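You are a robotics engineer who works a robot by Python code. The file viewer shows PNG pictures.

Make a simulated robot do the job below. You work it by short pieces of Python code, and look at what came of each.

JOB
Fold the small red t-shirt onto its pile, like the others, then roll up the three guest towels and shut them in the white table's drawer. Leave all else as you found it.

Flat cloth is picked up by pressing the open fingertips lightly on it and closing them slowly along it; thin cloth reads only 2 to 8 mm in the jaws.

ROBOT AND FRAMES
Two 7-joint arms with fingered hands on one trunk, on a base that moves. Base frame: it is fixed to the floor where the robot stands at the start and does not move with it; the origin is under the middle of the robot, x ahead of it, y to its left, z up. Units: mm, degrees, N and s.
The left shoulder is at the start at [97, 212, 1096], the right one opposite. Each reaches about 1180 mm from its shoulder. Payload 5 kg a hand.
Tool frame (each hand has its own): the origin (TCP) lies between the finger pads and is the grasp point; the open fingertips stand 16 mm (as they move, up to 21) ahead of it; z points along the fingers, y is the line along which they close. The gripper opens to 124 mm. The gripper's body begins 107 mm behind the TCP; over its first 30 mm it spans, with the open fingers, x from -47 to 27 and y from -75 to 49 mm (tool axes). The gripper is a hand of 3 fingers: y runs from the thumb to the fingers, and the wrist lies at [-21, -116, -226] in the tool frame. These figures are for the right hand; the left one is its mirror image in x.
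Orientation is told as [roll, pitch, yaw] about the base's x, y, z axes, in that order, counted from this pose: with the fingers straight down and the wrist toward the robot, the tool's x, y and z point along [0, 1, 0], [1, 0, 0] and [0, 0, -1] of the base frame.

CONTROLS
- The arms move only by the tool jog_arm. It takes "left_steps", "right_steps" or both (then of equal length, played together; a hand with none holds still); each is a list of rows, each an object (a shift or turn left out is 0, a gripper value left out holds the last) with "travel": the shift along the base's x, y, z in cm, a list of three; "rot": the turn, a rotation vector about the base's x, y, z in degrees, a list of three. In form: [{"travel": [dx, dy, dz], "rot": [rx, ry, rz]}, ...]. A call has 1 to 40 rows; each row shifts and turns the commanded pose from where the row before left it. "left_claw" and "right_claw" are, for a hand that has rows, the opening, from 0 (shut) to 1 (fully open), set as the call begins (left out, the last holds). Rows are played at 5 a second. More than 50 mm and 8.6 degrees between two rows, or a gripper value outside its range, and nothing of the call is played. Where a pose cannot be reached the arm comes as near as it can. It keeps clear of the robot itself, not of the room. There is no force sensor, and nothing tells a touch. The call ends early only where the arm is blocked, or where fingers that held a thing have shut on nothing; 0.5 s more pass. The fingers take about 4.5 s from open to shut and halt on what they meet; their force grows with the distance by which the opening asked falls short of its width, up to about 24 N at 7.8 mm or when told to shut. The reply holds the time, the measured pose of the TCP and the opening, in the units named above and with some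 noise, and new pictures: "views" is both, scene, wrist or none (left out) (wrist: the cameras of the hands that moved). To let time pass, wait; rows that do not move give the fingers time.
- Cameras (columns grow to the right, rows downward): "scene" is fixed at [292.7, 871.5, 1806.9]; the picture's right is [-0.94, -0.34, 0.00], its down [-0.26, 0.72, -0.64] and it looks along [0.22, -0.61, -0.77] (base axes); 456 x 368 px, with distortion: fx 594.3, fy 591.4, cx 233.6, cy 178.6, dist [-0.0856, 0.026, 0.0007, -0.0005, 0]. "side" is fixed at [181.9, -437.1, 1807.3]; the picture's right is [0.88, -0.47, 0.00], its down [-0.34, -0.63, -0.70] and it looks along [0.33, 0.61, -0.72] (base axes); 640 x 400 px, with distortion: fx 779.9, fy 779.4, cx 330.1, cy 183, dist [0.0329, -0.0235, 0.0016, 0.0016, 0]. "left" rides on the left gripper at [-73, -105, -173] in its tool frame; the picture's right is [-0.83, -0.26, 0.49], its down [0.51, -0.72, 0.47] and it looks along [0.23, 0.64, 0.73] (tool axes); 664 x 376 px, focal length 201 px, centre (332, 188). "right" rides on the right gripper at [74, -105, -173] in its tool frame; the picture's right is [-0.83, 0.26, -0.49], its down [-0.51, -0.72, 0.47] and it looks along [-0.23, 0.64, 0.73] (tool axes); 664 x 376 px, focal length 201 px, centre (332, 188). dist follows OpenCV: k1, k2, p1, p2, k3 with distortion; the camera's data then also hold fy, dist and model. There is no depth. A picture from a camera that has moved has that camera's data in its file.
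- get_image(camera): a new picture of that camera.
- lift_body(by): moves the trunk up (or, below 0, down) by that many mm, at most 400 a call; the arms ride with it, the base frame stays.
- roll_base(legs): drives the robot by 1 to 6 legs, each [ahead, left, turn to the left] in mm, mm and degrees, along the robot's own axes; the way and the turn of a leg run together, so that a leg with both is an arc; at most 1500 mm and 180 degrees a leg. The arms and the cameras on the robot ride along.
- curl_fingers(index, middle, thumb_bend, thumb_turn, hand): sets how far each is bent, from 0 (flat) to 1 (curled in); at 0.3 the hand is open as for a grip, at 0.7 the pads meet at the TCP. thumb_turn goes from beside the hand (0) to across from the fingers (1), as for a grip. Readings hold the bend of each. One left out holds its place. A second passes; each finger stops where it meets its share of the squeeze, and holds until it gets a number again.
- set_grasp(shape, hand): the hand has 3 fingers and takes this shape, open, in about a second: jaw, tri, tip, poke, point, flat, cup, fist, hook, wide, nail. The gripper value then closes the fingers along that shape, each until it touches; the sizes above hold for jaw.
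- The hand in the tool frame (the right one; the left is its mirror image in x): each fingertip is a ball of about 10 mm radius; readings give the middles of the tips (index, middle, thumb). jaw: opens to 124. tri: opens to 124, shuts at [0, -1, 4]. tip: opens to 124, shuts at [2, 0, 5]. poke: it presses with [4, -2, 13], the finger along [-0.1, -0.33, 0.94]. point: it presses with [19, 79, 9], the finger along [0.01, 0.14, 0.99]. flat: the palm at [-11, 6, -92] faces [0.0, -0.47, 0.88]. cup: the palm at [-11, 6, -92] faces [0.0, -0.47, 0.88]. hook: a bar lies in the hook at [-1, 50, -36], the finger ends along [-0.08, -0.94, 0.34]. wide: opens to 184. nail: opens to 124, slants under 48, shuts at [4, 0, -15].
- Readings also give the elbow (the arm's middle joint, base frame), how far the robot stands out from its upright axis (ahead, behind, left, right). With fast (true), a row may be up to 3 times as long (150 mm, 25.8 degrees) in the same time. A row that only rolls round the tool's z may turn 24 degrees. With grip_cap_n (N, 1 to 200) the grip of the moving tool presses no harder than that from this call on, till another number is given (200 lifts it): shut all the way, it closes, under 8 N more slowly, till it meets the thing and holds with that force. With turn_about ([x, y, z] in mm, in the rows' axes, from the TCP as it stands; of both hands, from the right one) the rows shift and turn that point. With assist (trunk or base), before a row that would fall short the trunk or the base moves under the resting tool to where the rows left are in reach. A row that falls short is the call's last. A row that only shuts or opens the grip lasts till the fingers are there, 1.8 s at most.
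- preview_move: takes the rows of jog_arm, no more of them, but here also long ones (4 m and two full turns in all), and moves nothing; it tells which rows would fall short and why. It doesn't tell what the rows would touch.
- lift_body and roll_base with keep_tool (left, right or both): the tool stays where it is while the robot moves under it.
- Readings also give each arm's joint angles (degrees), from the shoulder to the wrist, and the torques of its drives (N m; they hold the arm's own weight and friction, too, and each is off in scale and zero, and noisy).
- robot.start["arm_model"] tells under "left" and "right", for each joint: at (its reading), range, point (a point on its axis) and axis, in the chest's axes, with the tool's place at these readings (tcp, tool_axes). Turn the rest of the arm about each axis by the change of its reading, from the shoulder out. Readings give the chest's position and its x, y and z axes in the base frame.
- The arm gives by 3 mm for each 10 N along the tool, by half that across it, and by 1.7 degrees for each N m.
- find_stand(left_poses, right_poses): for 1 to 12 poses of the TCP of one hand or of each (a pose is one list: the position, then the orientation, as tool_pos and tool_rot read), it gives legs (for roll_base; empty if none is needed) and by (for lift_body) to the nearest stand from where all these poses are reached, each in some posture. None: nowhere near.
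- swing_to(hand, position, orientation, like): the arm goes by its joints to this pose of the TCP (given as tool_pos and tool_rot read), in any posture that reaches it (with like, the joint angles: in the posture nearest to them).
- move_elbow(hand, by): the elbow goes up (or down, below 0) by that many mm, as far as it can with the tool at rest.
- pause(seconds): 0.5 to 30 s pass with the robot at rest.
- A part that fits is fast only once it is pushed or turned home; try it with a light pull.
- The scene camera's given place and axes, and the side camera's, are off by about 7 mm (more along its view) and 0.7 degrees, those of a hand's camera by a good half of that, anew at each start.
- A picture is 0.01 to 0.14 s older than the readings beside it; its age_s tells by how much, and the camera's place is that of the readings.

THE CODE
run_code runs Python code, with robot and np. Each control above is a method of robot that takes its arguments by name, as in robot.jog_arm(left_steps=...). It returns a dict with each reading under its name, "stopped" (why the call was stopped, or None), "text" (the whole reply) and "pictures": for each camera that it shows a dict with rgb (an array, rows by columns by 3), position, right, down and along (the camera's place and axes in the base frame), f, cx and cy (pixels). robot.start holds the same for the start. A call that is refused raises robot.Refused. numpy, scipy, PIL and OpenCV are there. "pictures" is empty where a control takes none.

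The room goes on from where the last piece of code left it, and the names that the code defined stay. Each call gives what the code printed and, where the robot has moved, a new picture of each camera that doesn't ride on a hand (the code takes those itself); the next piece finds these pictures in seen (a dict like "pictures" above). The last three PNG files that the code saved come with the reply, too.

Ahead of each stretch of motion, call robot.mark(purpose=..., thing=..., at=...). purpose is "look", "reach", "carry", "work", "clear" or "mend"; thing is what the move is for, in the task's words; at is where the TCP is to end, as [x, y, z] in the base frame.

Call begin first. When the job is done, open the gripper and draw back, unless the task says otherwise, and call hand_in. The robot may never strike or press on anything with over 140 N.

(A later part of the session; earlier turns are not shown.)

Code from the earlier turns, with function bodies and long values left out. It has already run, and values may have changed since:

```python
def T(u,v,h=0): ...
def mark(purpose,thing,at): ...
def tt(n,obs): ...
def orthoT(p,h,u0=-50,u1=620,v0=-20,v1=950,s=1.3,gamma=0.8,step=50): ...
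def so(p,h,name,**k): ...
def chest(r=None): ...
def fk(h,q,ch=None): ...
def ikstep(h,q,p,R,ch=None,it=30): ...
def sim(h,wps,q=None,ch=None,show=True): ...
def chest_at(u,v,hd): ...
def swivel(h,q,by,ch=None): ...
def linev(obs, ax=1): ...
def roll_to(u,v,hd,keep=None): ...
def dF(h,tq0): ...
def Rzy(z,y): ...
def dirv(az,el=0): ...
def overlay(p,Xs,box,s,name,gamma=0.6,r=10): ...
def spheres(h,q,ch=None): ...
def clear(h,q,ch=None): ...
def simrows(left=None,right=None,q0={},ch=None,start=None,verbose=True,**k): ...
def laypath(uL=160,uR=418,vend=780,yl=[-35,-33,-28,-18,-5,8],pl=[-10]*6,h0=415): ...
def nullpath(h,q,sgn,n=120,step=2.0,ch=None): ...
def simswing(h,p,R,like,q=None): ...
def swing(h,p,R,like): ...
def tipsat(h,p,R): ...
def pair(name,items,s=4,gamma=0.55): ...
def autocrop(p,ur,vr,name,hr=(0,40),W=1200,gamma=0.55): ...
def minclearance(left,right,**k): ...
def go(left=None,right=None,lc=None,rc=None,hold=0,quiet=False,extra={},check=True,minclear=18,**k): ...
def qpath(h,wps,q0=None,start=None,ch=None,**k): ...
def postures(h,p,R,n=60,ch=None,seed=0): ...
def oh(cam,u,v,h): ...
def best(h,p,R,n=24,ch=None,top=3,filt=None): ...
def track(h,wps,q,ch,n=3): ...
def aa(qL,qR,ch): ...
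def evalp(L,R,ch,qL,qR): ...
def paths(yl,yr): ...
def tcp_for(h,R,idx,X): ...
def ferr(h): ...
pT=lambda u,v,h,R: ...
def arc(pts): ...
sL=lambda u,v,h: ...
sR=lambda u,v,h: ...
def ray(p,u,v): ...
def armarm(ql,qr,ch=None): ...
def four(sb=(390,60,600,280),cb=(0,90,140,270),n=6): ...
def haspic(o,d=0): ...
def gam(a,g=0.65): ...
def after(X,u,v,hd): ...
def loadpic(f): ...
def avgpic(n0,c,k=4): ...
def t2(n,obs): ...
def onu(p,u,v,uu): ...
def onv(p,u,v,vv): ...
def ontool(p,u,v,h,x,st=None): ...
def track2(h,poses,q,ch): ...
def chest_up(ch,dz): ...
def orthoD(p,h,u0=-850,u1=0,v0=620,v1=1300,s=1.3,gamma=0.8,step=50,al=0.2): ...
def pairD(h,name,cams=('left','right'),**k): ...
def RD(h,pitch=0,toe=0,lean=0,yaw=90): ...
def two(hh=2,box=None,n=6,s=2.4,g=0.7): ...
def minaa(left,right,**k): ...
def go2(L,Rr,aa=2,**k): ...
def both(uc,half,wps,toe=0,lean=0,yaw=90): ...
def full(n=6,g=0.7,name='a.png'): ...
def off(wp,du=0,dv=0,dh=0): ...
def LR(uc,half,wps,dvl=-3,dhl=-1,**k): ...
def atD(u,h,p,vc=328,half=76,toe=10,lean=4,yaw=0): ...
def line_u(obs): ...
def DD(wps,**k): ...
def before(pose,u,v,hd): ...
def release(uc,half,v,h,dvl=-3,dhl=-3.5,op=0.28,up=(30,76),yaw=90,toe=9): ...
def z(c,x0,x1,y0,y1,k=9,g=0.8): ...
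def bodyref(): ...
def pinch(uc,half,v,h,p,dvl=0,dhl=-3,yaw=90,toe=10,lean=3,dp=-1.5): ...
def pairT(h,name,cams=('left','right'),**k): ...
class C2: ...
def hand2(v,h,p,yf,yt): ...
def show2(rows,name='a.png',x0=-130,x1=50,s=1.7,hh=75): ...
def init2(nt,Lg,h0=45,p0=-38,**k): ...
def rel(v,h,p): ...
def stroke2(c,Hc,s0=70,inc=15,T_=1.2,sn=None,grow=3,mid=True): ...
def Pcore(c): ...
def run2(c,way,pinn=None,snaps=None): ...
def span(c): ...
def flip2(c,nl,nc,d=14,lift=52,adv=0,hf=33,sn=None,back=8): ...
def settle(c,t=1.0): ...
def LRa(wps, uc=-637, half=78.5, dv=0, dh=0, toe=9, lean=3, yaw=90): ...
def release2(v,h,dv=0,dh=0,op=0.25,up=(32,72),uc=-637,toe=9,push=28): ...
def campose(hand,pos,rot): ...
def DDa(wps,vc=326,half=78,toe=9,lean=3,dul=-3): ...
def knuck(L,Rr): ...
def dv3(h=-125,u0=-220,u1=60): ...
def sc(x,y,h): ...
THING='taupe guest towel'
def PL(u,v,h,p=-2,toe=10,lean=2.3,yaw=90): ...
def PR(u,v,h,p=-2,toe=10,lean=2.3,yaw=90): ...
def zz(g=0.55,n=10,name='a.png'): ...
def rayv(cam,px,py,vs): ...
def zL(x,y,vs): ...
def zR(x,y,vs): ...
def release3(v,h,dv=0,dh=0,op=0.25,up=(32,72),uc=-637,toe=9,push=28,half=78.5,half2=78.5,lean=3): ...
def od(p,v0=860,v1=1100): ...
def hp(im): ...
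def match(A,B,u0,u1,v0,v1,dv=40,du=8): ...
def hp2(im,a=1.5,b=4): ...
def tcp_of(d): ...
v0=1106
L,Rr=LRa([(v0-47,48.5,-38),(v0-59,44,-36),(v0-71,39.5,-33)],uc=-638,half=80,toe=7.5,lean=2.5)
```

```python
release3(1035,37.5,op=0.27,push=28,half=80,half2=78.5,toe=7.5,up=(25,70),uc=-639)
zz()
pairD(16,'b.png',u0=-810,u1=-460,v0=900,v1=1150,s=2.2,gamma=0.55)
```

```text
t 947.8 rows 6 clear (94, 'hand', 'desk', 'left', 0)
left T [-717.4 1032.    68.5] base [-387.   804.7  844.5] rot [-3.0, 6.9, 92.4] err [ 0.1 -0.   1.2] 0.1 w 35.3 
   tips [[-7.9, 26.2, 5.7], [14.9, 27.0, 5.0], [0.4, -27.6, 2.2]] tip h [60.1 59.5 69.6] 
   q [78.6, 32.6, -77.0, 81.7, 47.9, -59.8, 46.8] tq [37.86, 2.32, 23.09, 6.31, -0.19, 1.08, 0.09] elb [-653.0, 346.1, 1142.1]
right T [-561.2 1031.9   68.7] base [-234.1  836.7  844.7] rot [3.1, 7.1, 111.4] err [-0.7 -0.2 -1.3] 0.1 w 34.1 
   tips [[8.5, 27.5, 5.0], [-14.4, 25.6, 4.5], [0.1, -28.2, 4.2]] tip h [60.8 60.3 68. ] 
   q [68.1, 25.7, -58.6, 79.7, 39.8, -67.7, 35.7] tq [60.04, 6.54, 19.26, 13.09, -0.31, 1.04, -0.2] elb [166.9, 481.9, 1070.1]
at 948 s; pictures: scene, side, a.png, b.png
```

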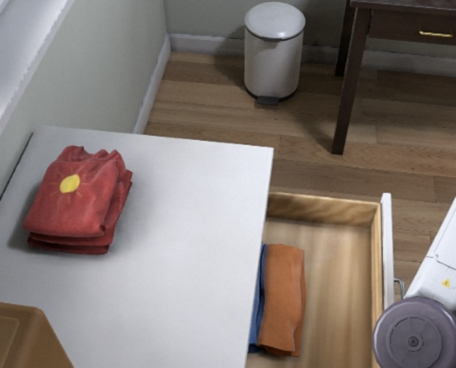

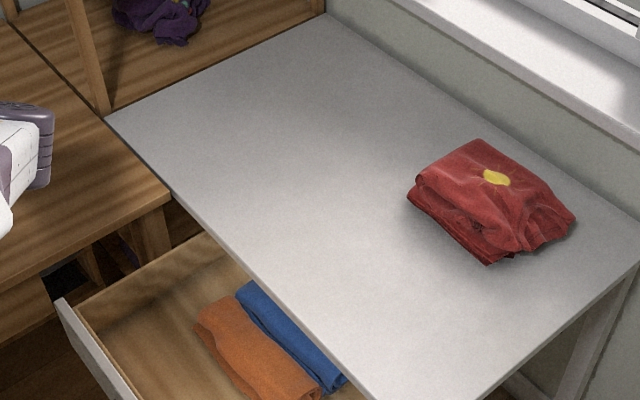

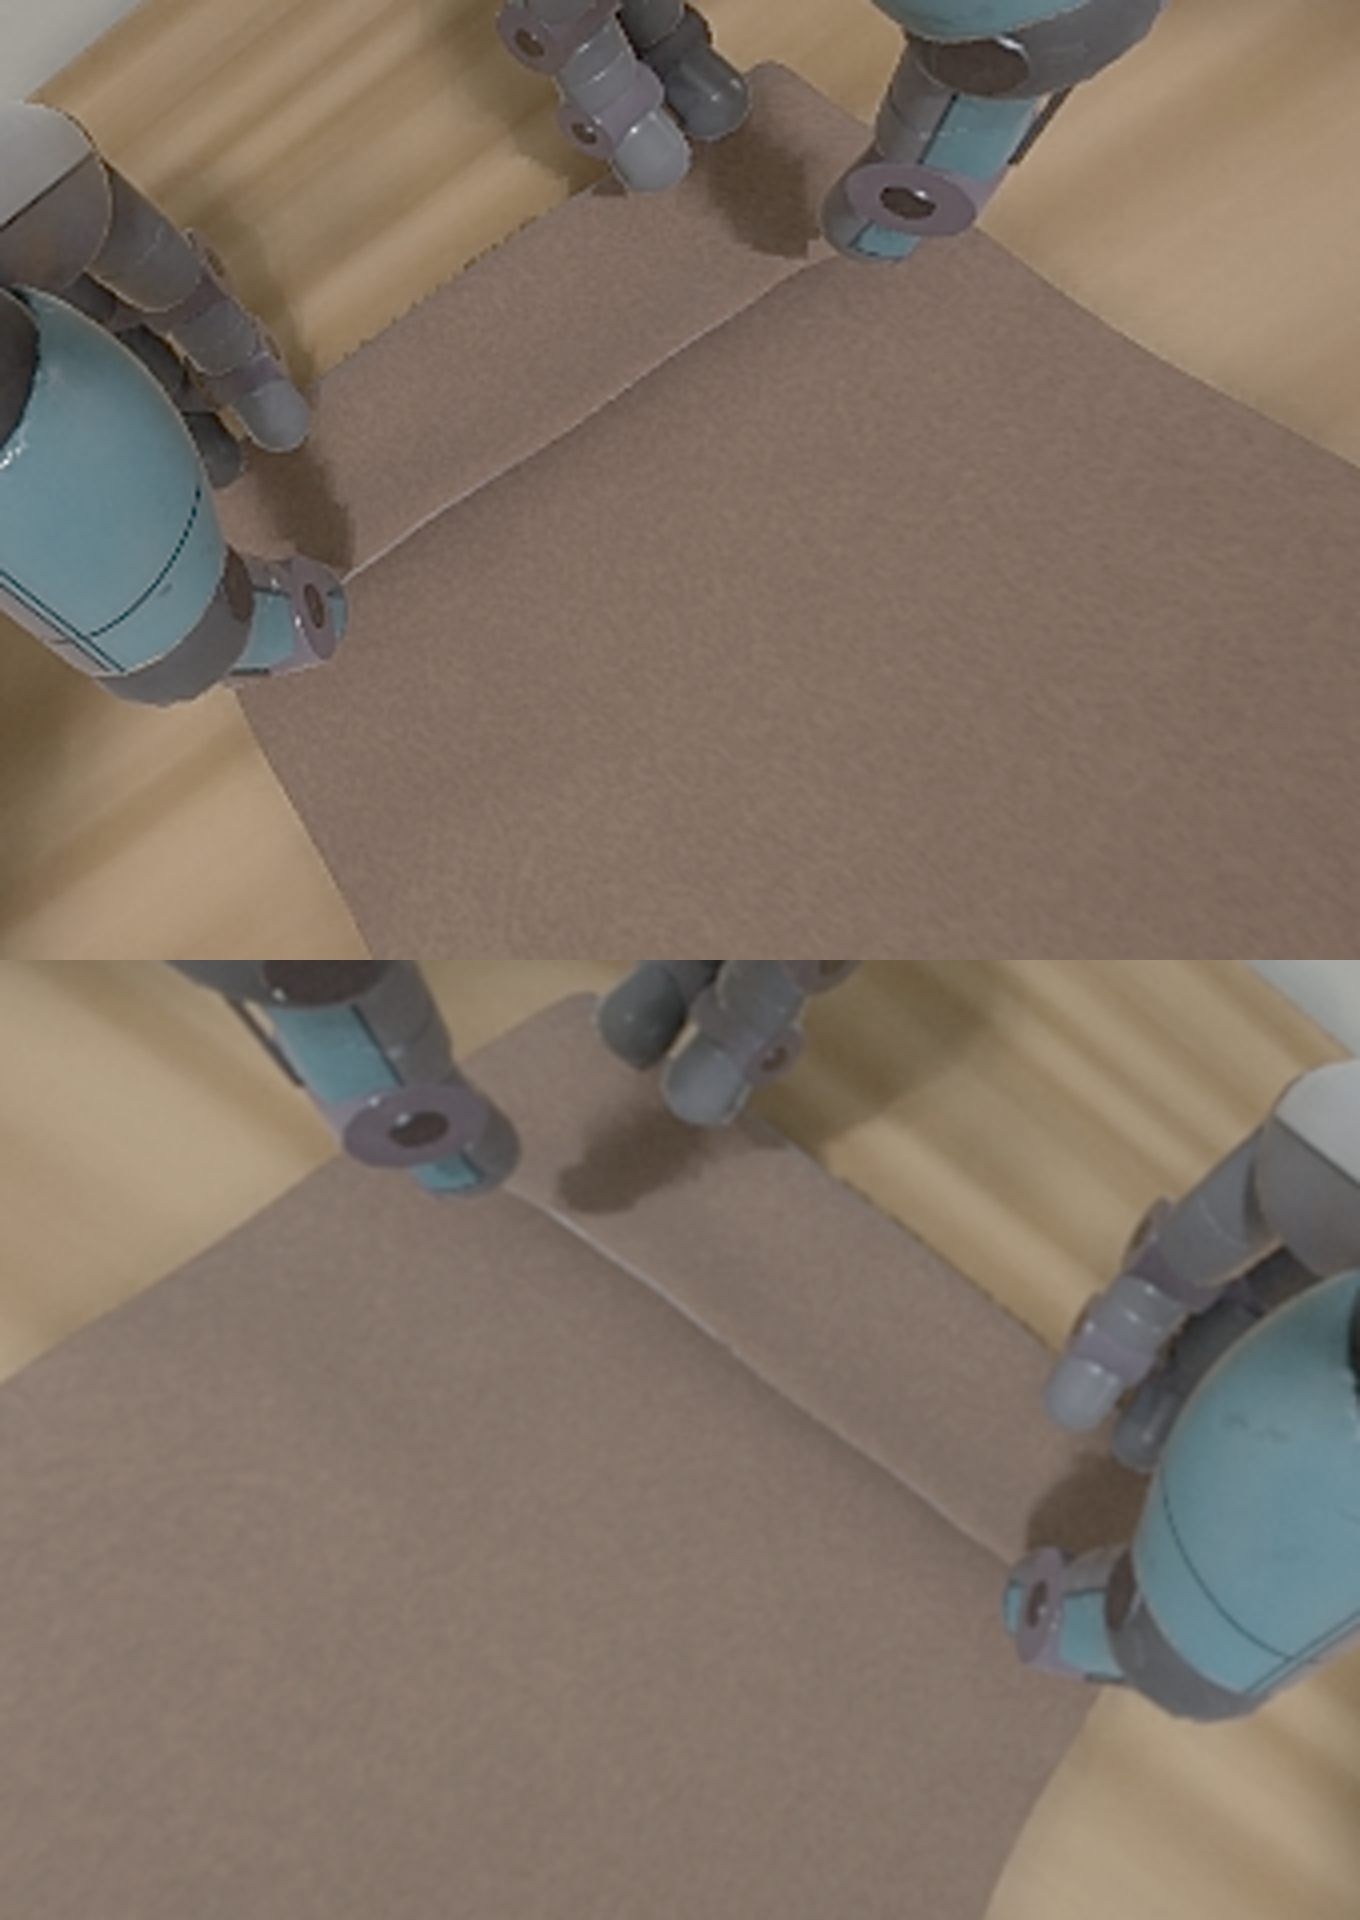

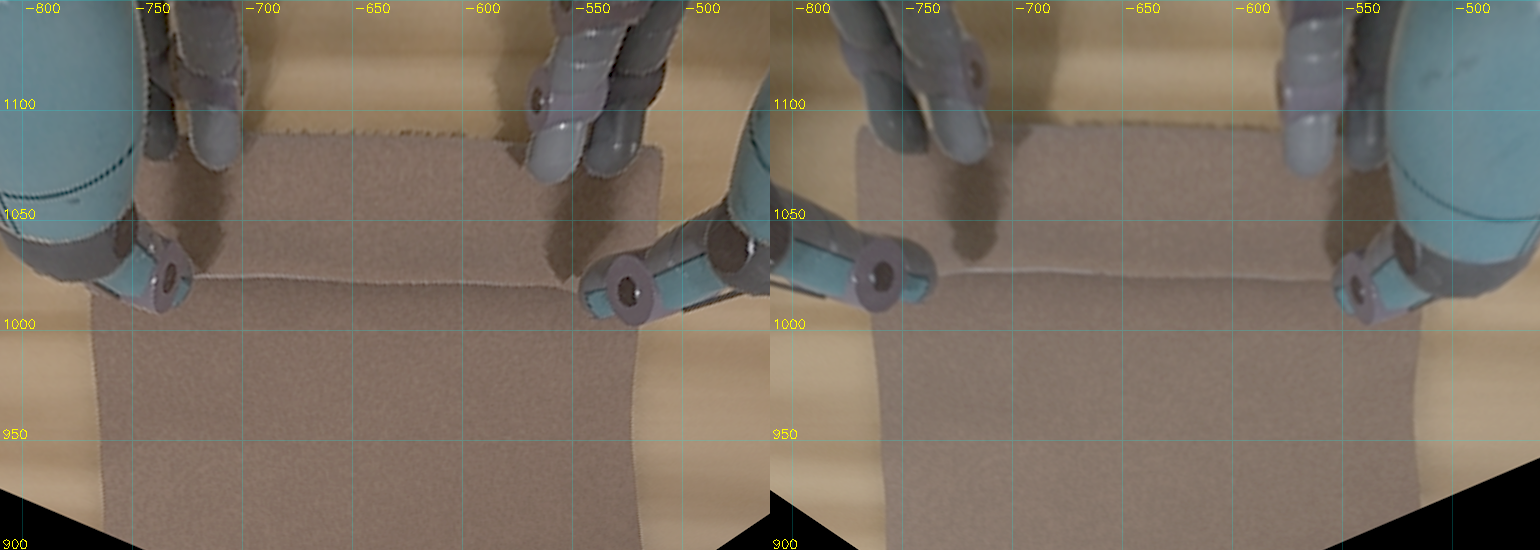

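```python
L,Rr=LRa([(1062,55,7),(1076,38,7),(1077,23.2,7)],uc=-640,dv=0,toe=10)
mark('reach',THING,Rr[-1][0])
go2(L,Rr,aa=-10,v=12,lc=0.28,rc=0.28)
zz(name='c.png',n=6)
pinch(-640,78.5,1077,23.2,7,dvl=0,dhl=-2.7,dp=-2.5)
L,Rr=LRa([(1068,36,1),(1061,52,-10),(1052,60,-20)],uc=-640,dv=-1,toe=9)
mark('work',THING,Rr[-1][0])
go2(L,Rr,aa=-10,v=10)
zz()
pairD(10,'b.png',u0=-810,u1=-460,v0=930,v1=1150,s=2.2,gamma=0.55)
```

```text
t 950.5 rows 8 clear (69, 'hand', 'desk', 'left', 7)
left T [-718.3 1076.8   21.6] base [-397.1  848.4  797.6] rot [-3.0, 7.1, 91.8] err [ 0.2 -0.2  1.1] 0.1 w 33.8 
   tips [[-7.9, 26.2, 5.7], [14.9, 27.0, 5.0], [0.3, -28.1, 3.6]] tip h [13.1 12.5 21.5] 
   q [78.0, 26.9, -77.5, 68.0, 50.4, -53.4, 39.5] tq [38.2, 1.46, 19.84, 5.15, 0.08, 0.67, 0.01] elb [-613.9, 370.1, 1127.0]
right T [-562.9 1076.7   24.4] base [-244.9  880.2  800.4] rot [3.2, 7.3, 111.9] err [-1.3 -0.6  1.2] 0.4 w 34.7 
   tips [[8.5, 27.5, 5.0], [-15.2, 27.5, 4.8], [0.1, -28.2, 4.2]] tip h [16.4 15.3 23.8] 
   q [69.1, 20.1, -58.6, 65.8, 40.7, -61.0, 29.0] tq [59.7, 4.84, 15.5, 11.64, -0.46, 0.56, -0.36] elb [120.1, 490.9, 1067.9]
t 952.6 rows 8 clear (69, 'hand', 'desk', 'left', 0)
left T [-717.7 1068.6   22.8] base [-394.8  840.5  798.8] rot [-2.9, 4.7, 91.9] err [ 0.9 -0.2  2.6] 0.2 w 0.0 
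   tips [[-7.5, 5.2, 5.0], [16.2, 5.5, 5.6], [0.1, -18.2, 4.0]] tip h [17.8 16.  20.3] 
   q [77.6, 28.6, -78.5, 71.7, 47.1, -52.2, 43.4] tq [35.69, 3.14, 18.42, 3.78, -0.11, 0.29, -0.01] elb [-626.0, 359.9, 1125.9]
right T [-562.6 1068.5   25.7] base [-243.   872.2  801.7] rot [3.1, 4.8, 112.0] err [-1.  -0.7  2.8] 0.4 w 2.2 
   tips [[8.3, 2.2, 5.2], [-15.3, 2.9, 4.2], [0.8, -19.8, 3.3]] tip h [20.8 20.5 24.1] 
   q [67.6, 21.8, -58.4, 69.8, 38.3, -59.9, 31.3] tq [54.59, 7.13, 14.8, 11.52, -0.56, 0.43, -0.36] elb [136.1, 481.9, 1060.0]
t 955.1 rows 7 clear (75, 'hand', 'desk', 'left', 0)
left T [-717.8 1051.7   58. ] base [-391.4  823.9  834. ] rot [-3.0, -19.9, 93.0] err [ 0.8 -0.2  0.7] 0.2 w 0.0 
   tips [[-13.0, 3.8, 5.2], [17.2, 3.1, 6.1], [0.6, -13.4, 3.0]] tip h [55.1 52.5 50.6] 
   q [67.1, 36.5, -72.7, 89.9, 9.0, -44.9, 68.2] tq [33.45, 5.26, 22.91, 8.75, -0.54, 0.7, 0.11] elb [-670.9, 284.0, 1082.9]
right T [-562.1 1050.6   60. ] base [-238.8  854.8  836. ] rot [2.9, -20.2, 110.9] err [-0.5 -0.5  0. ] 0.2 w 0.0 
   tips [[9.2, 3.8, 4.7], [-17.8, 2.4, 4.9], [1.0, -17.3, 4.1]] tip h [57.3 55.4 50.2] 
   q [55.9, 29.0, -54.5, 88.7, 9.7, -46.3, 49.5] tq [53.31, 8.51, 19.65, 15.04, -0.81, 1.15, -0.18] elb [205.9, 418.1, 1010.9]
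at 955 s; pictures: scene, side, c.png, a.png, b.png
```

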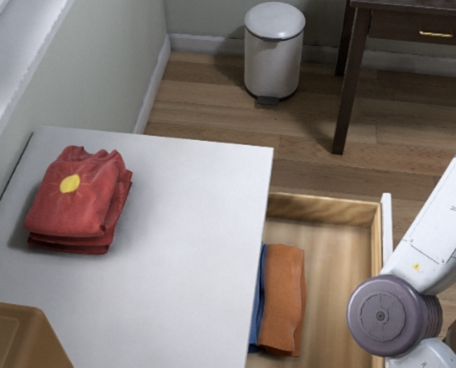

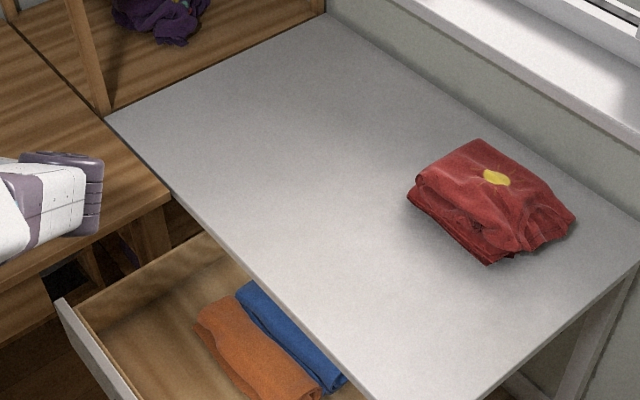

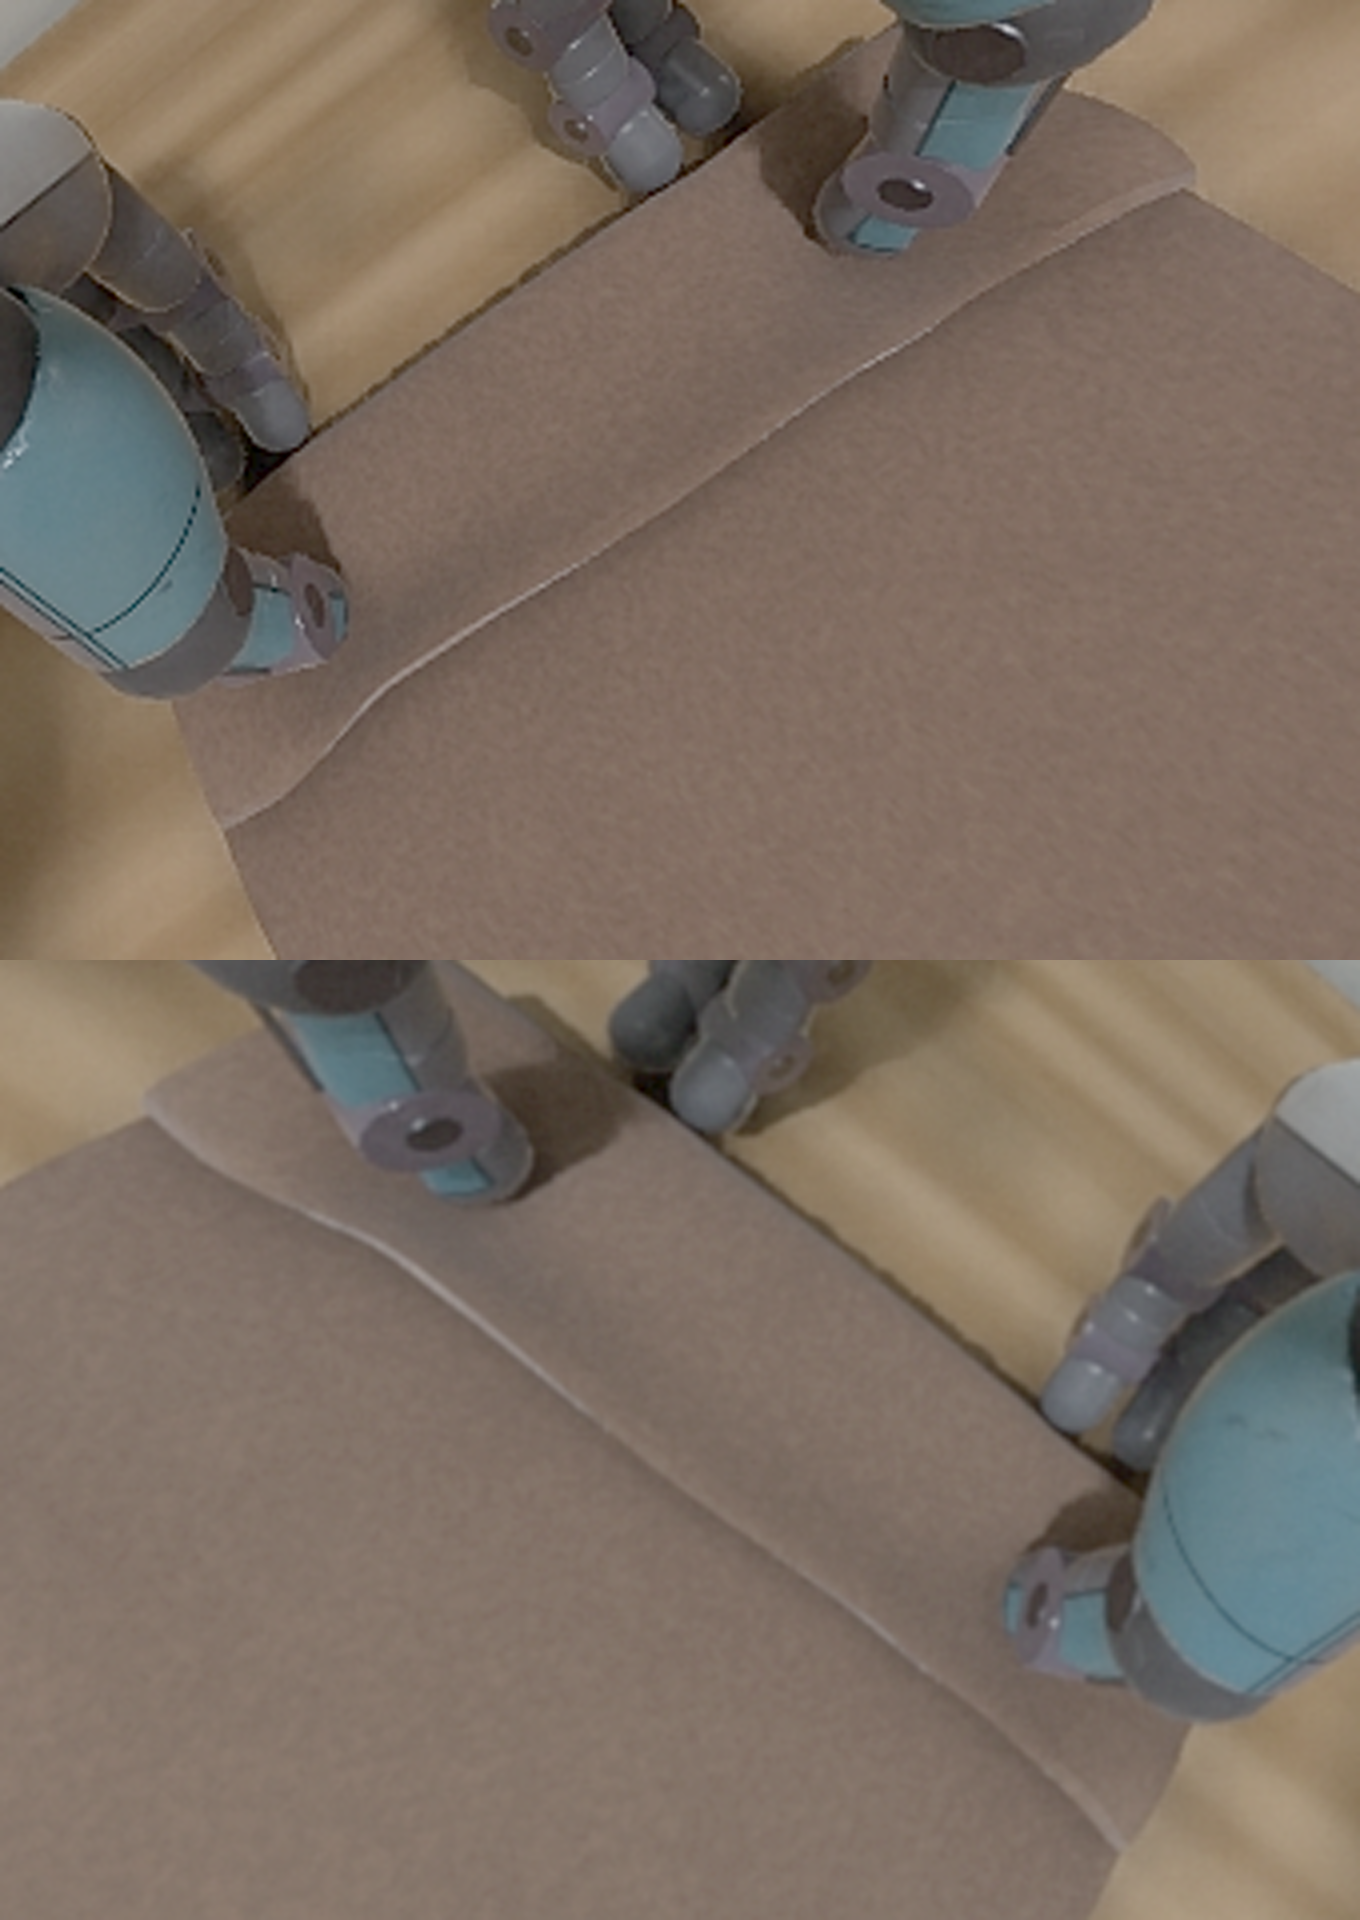

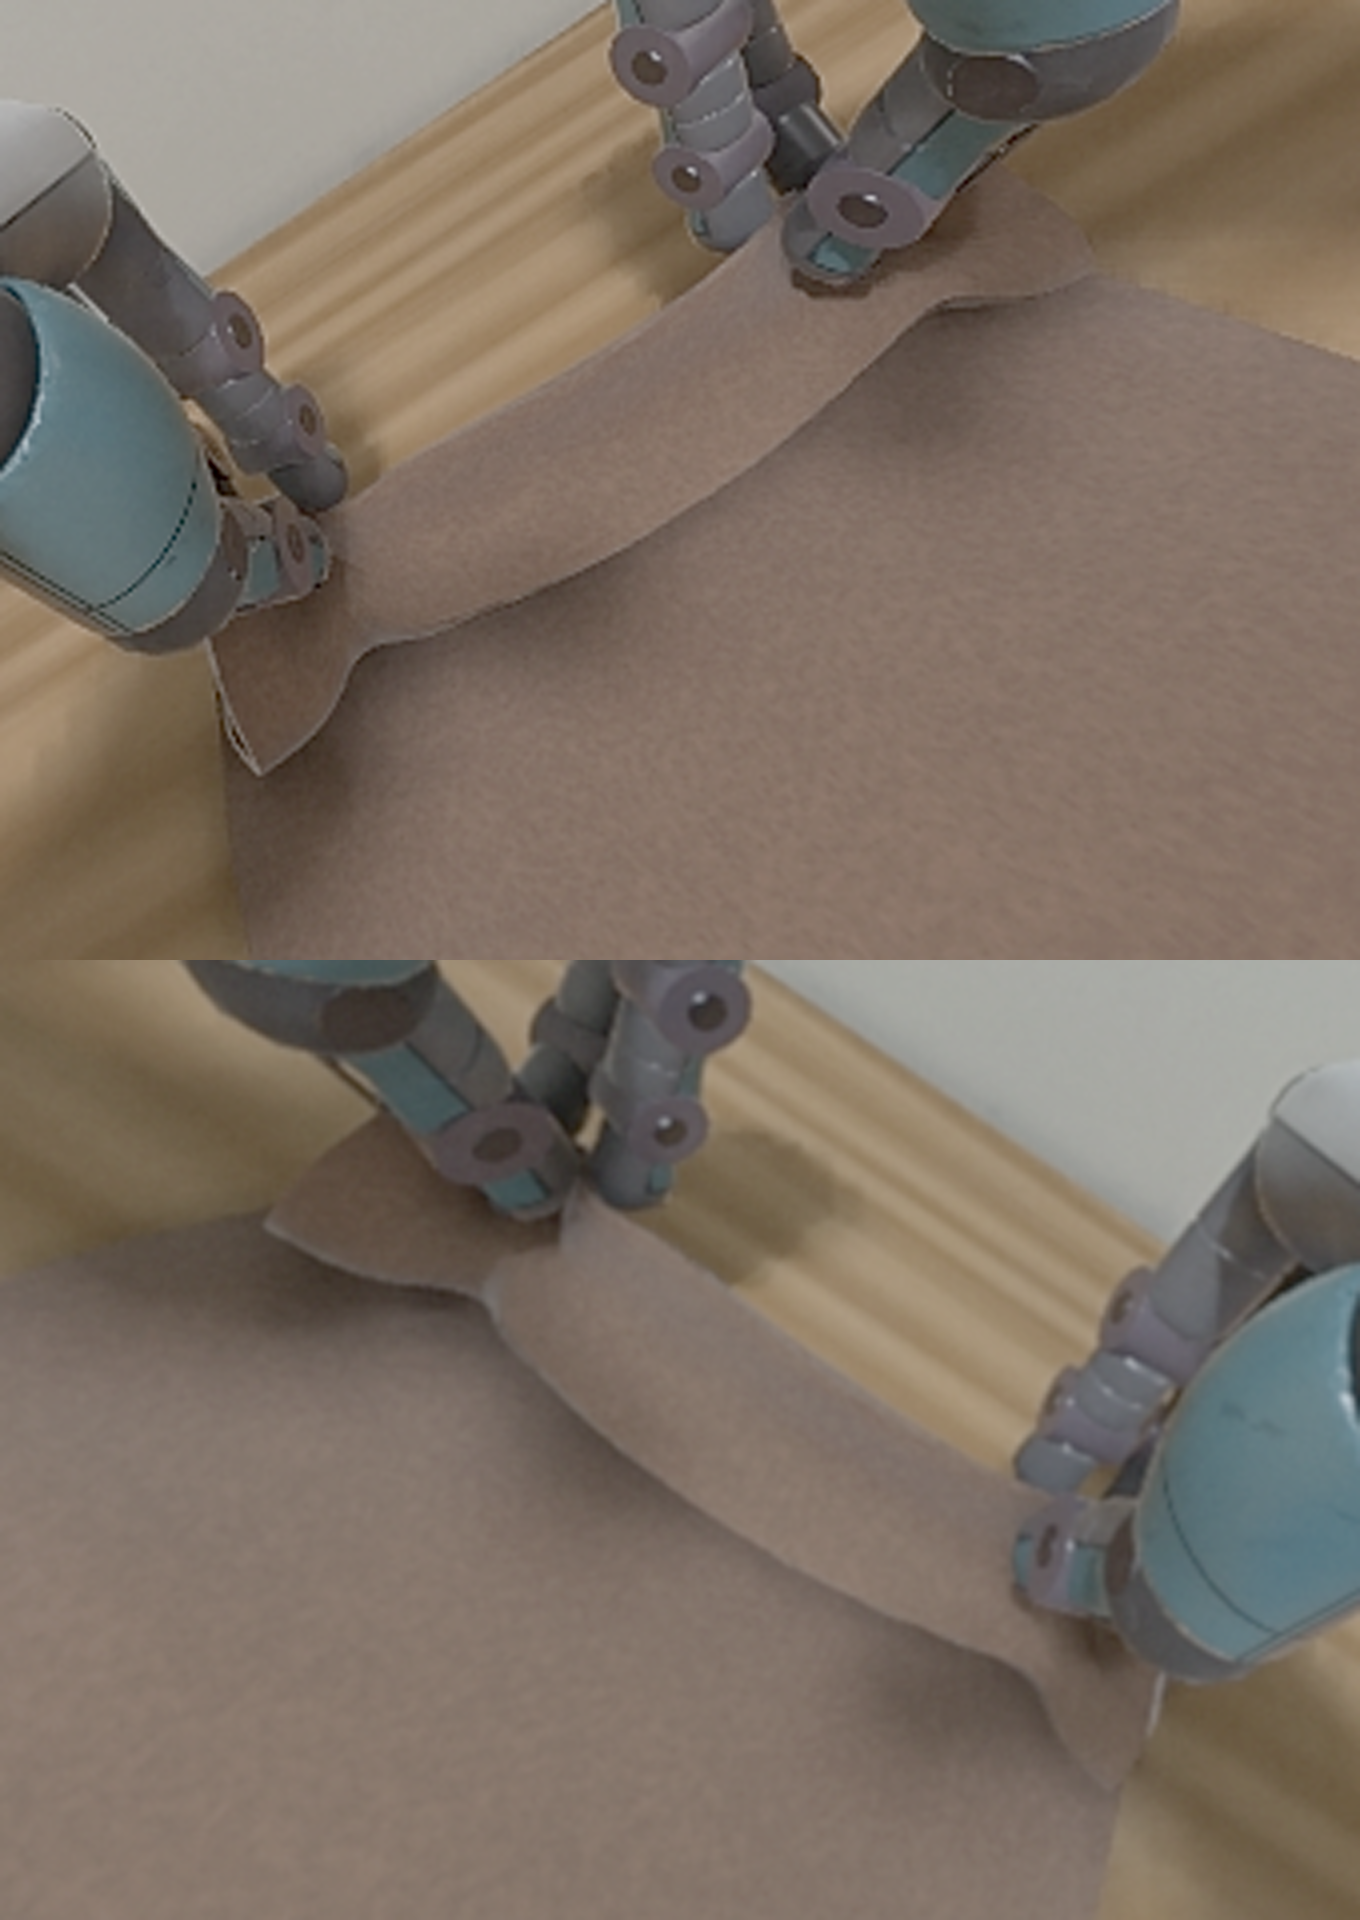

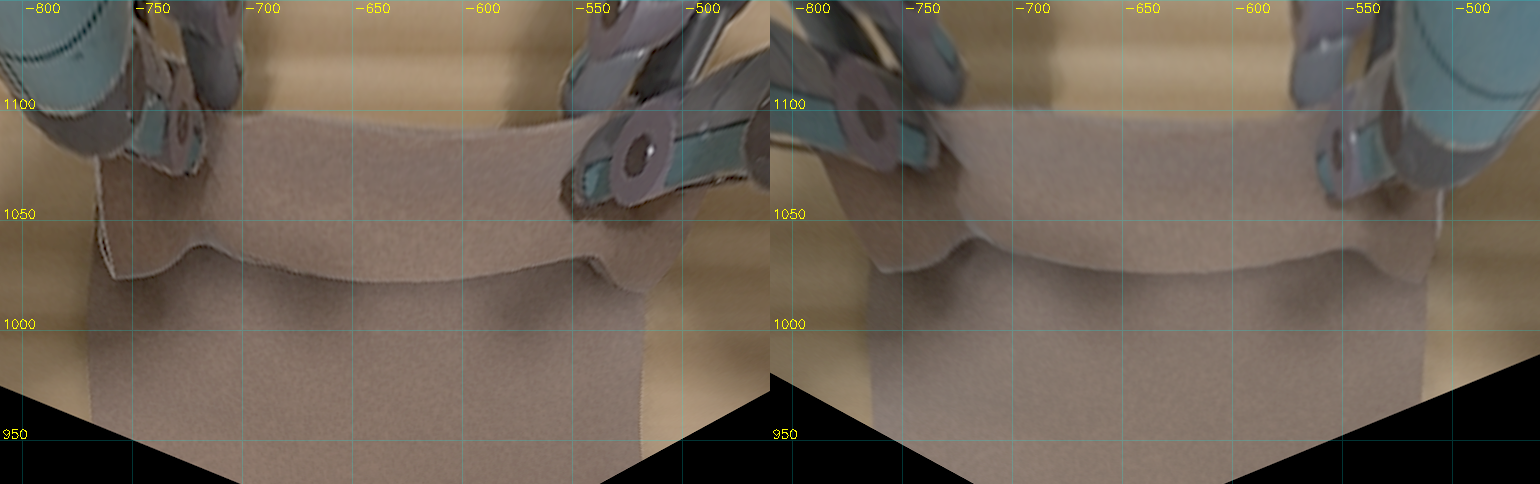

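```python
L,Rr=LRa([(1040,57,-27),(1026,54,-32),(1012,52,-34)],uc=-640,dv=-2,toe=9)
go2(L,Rr,aa=-10,v=9)
zz()
pairD(10,'b.png',u0=-810,u1=-460,v0=930,v1=1150,s=2.2,gamma=0.55)
```

```text
t 957.0 rows 7 clear (88, 'fore', 'desk', 'right', 6)
left T [-718.1 1011.8   49.8] base [-383.5  784.8  825.8] rot [-3.1, -34.0, 93.0] err [ 0.5 -0.1  0.5] 0.1 w 0.0 
   tips [[-13.0, 3.8, 5.2], [17.2, 3.1, 6.1], [0.6, -13.4, 3.0]] tip h [48.2 45.7 39.8] 
   q [53.9, 38.1, -65.5, 96.2, -20.2, -42.0, 82.3] tq [28.61, 6.69, 21.25, 11.51, -0.85, 0.25, 0.15] elb [-671.0, 217.1, 1025.9]
right T [-561.9 1010.    51.2] base [-230.3  815.1  827.2] rot [3.1, -33.8, 110.6] err [-0.4 -0.1 -0.8] 0.3 w 0.0 
   tips [[9.2, 3.8, 4.7], [-17.8, 2.4, 4.9], [1.0, -16.6, 3.0]] tip h [49.8 47.7 39.5] 
   q [42.7, 29.1, -47.5, 95.3, -14.6, -37.3, 60.2] tq [41.28, 11.97, 16.56, 17.86, -0.77, 0.67, -0.31] elb [223.0, 341.9, 955.9]
at 957 s; pictures: scene, side, a.png, b.png
```

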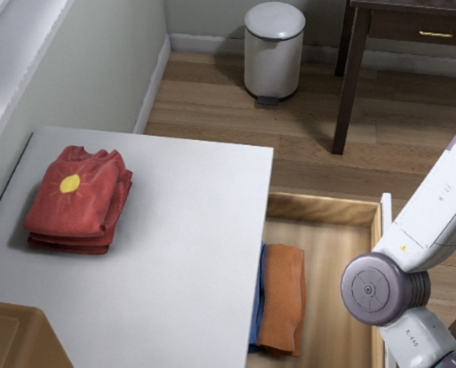

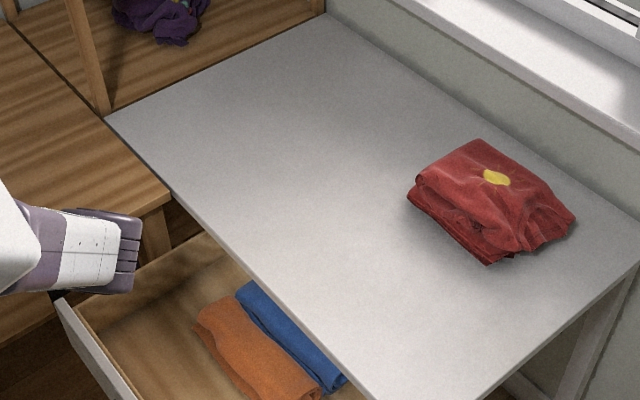

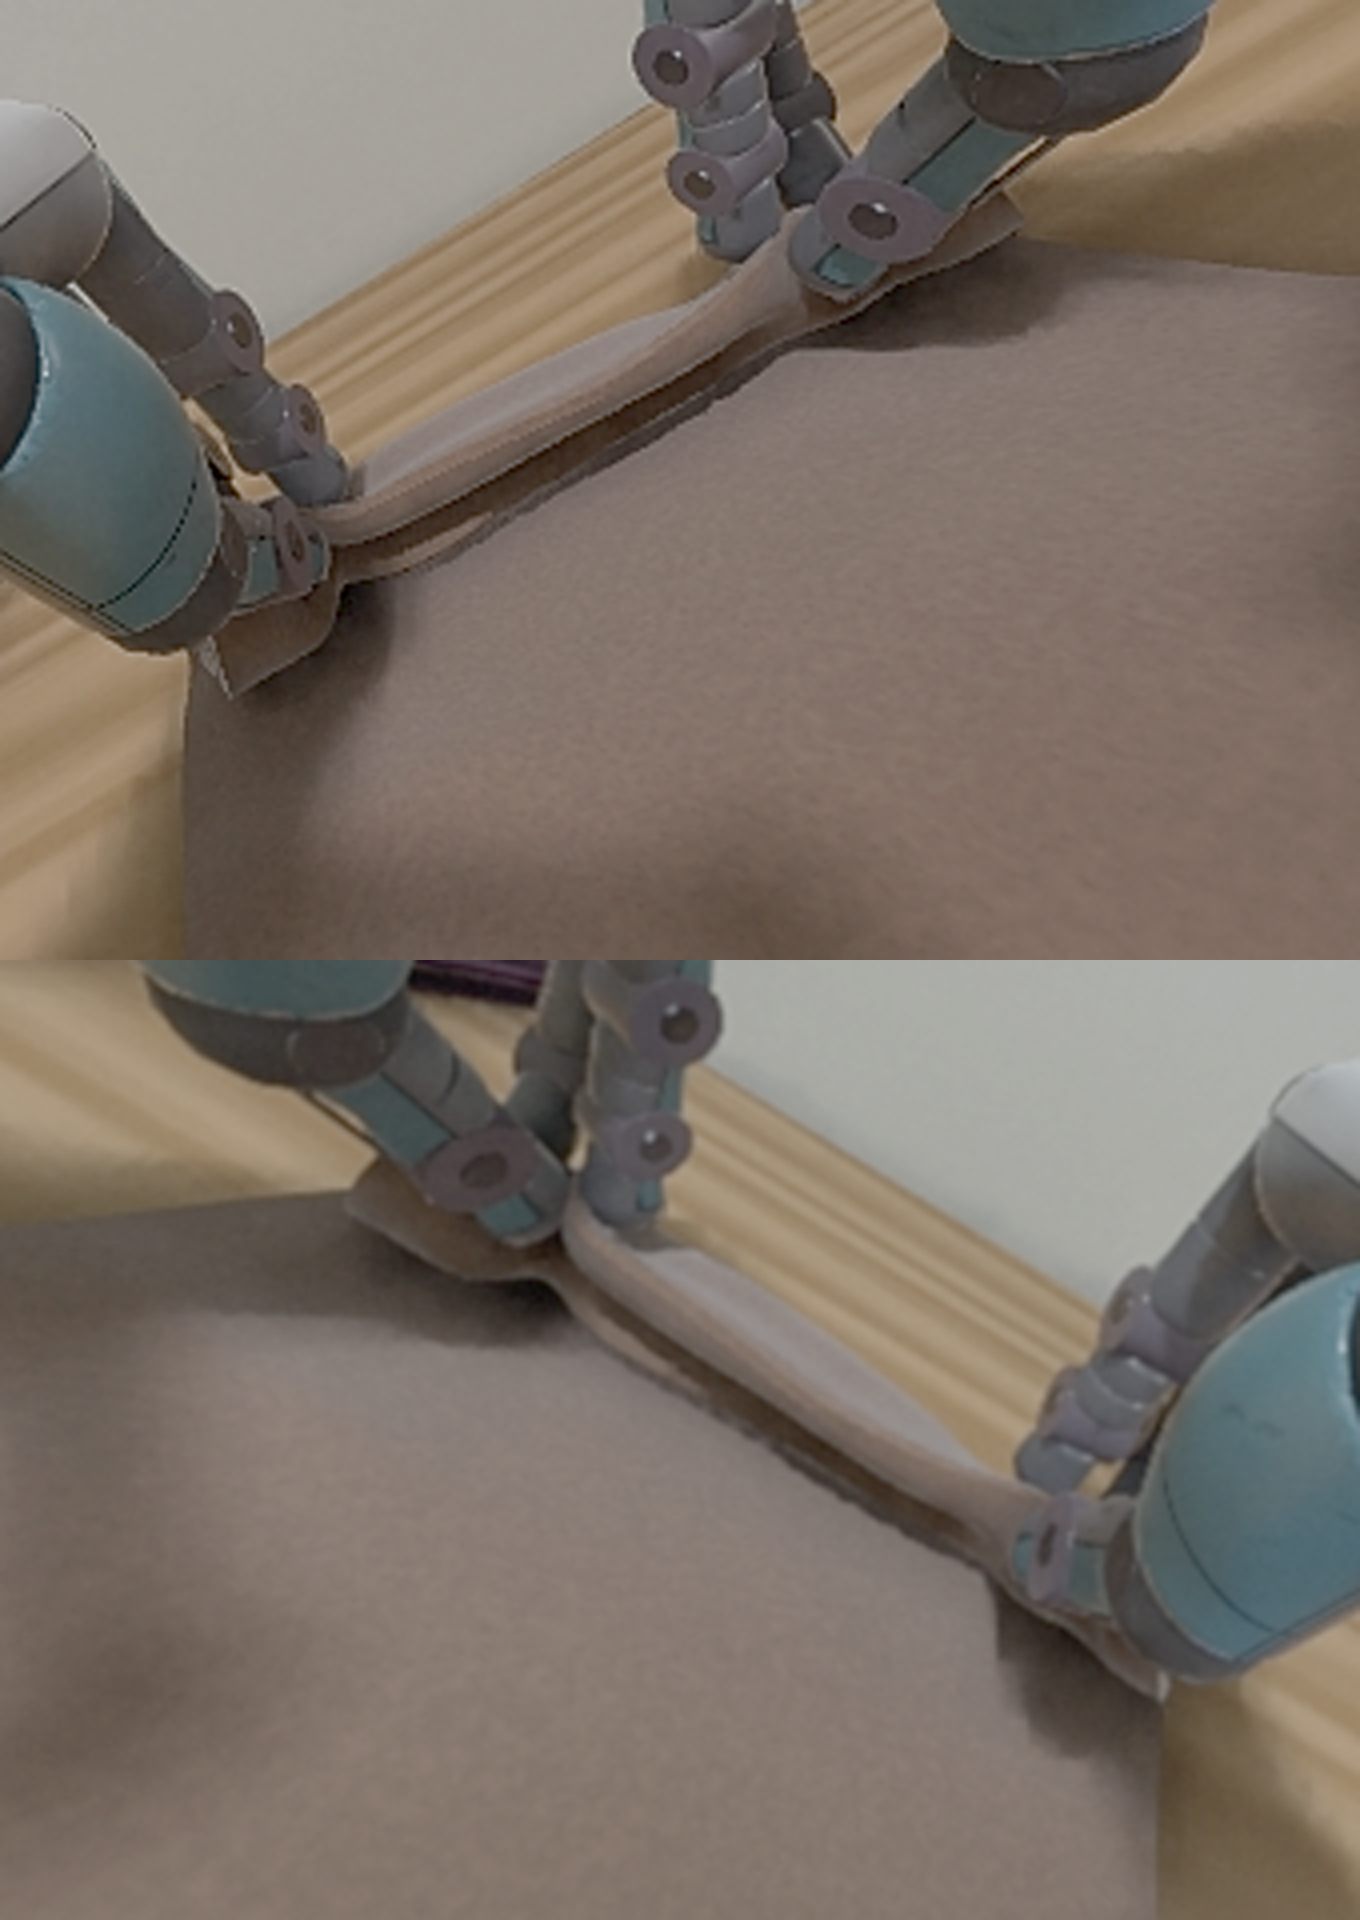

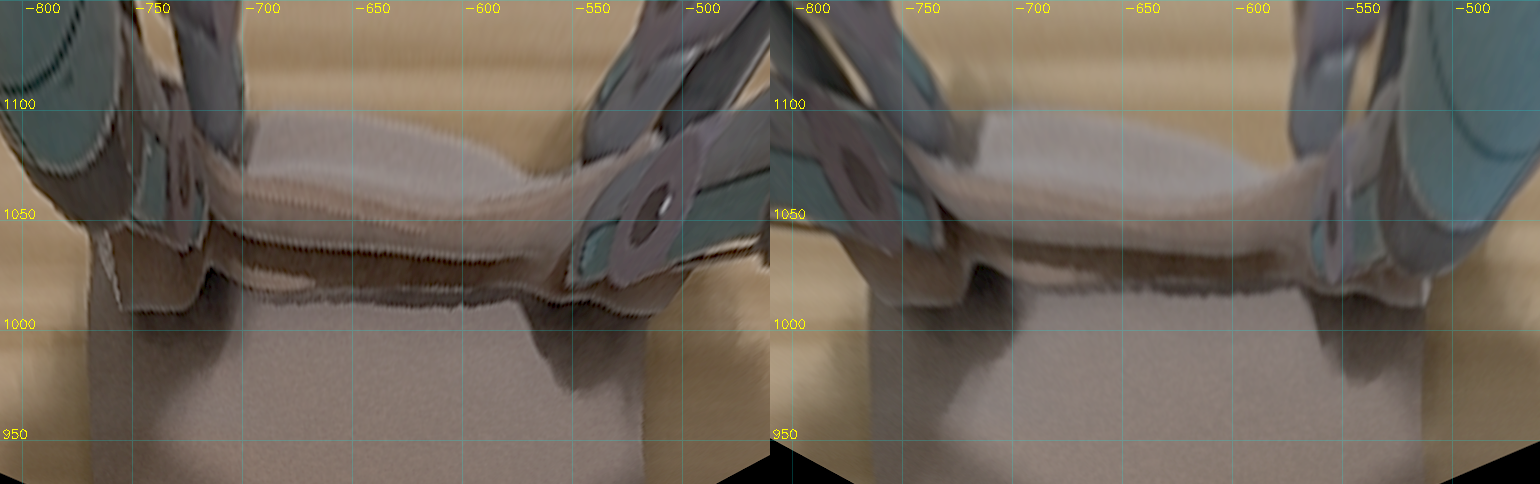

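```python
L,Rr=LRa([(998,53.5,-34),(985,50,-33),(974,43,-32)],uc=-640,dv=-2,toe=9)
go2(L,Rr,aa=-10,v=9)
zz()
pairD(10,'b.png',u0=-810,u1=-460,v0=880,v1=1110,s=2.2,gamma=0.55)
```

```text
t 958.9 rows 7 clear (86, 'fore', 'desk', 'right', 6)
left T [-718.   973.9   40.4] base [-375.7  747.8  816.4] rot [-3.1, -31.8, 93.1] err [0.5 0.  0.1] 0.3 w 0.0 
   tips [[-13.0, 3.8, 5.2], [17.2, 3.1, 6.1], [0.6, -13.4, 3.0]] tip h [38.6 36.1 30.8] 
   q [52.1, 40.0, -66.5, 100.6, -19.1, -45.1, 81.9] tq [27.83, 7.91, 19.36, 11.59, -0.71, 0.31, 0.14] elb [-681.1, 198.9, 1026.0]
right T [-562.4  971.8   42.3] base [-222.9  777.6  818.3] rot [3.1, -32.1, 110.5] err [-0.8 -0.4 -0.7] 0.3 w 0.0 
   tips [[9.2, 3.8, 4.7], [-17.8, 2.4, 4.9], [1.0, -16.6, 3.0]] tip h [40.8 38.6 31. ] 
   q [39.7, 30.9, -47.9, 99.8, -14.9, -40.1, 60.7] tq [39.46, 10.86, 16.16, 17.52, -0.86, 0.69, -0.26] elb [240.9, 322.0, 953.0]
at 959 s; pictures: scene, side, a.png, b.png
```

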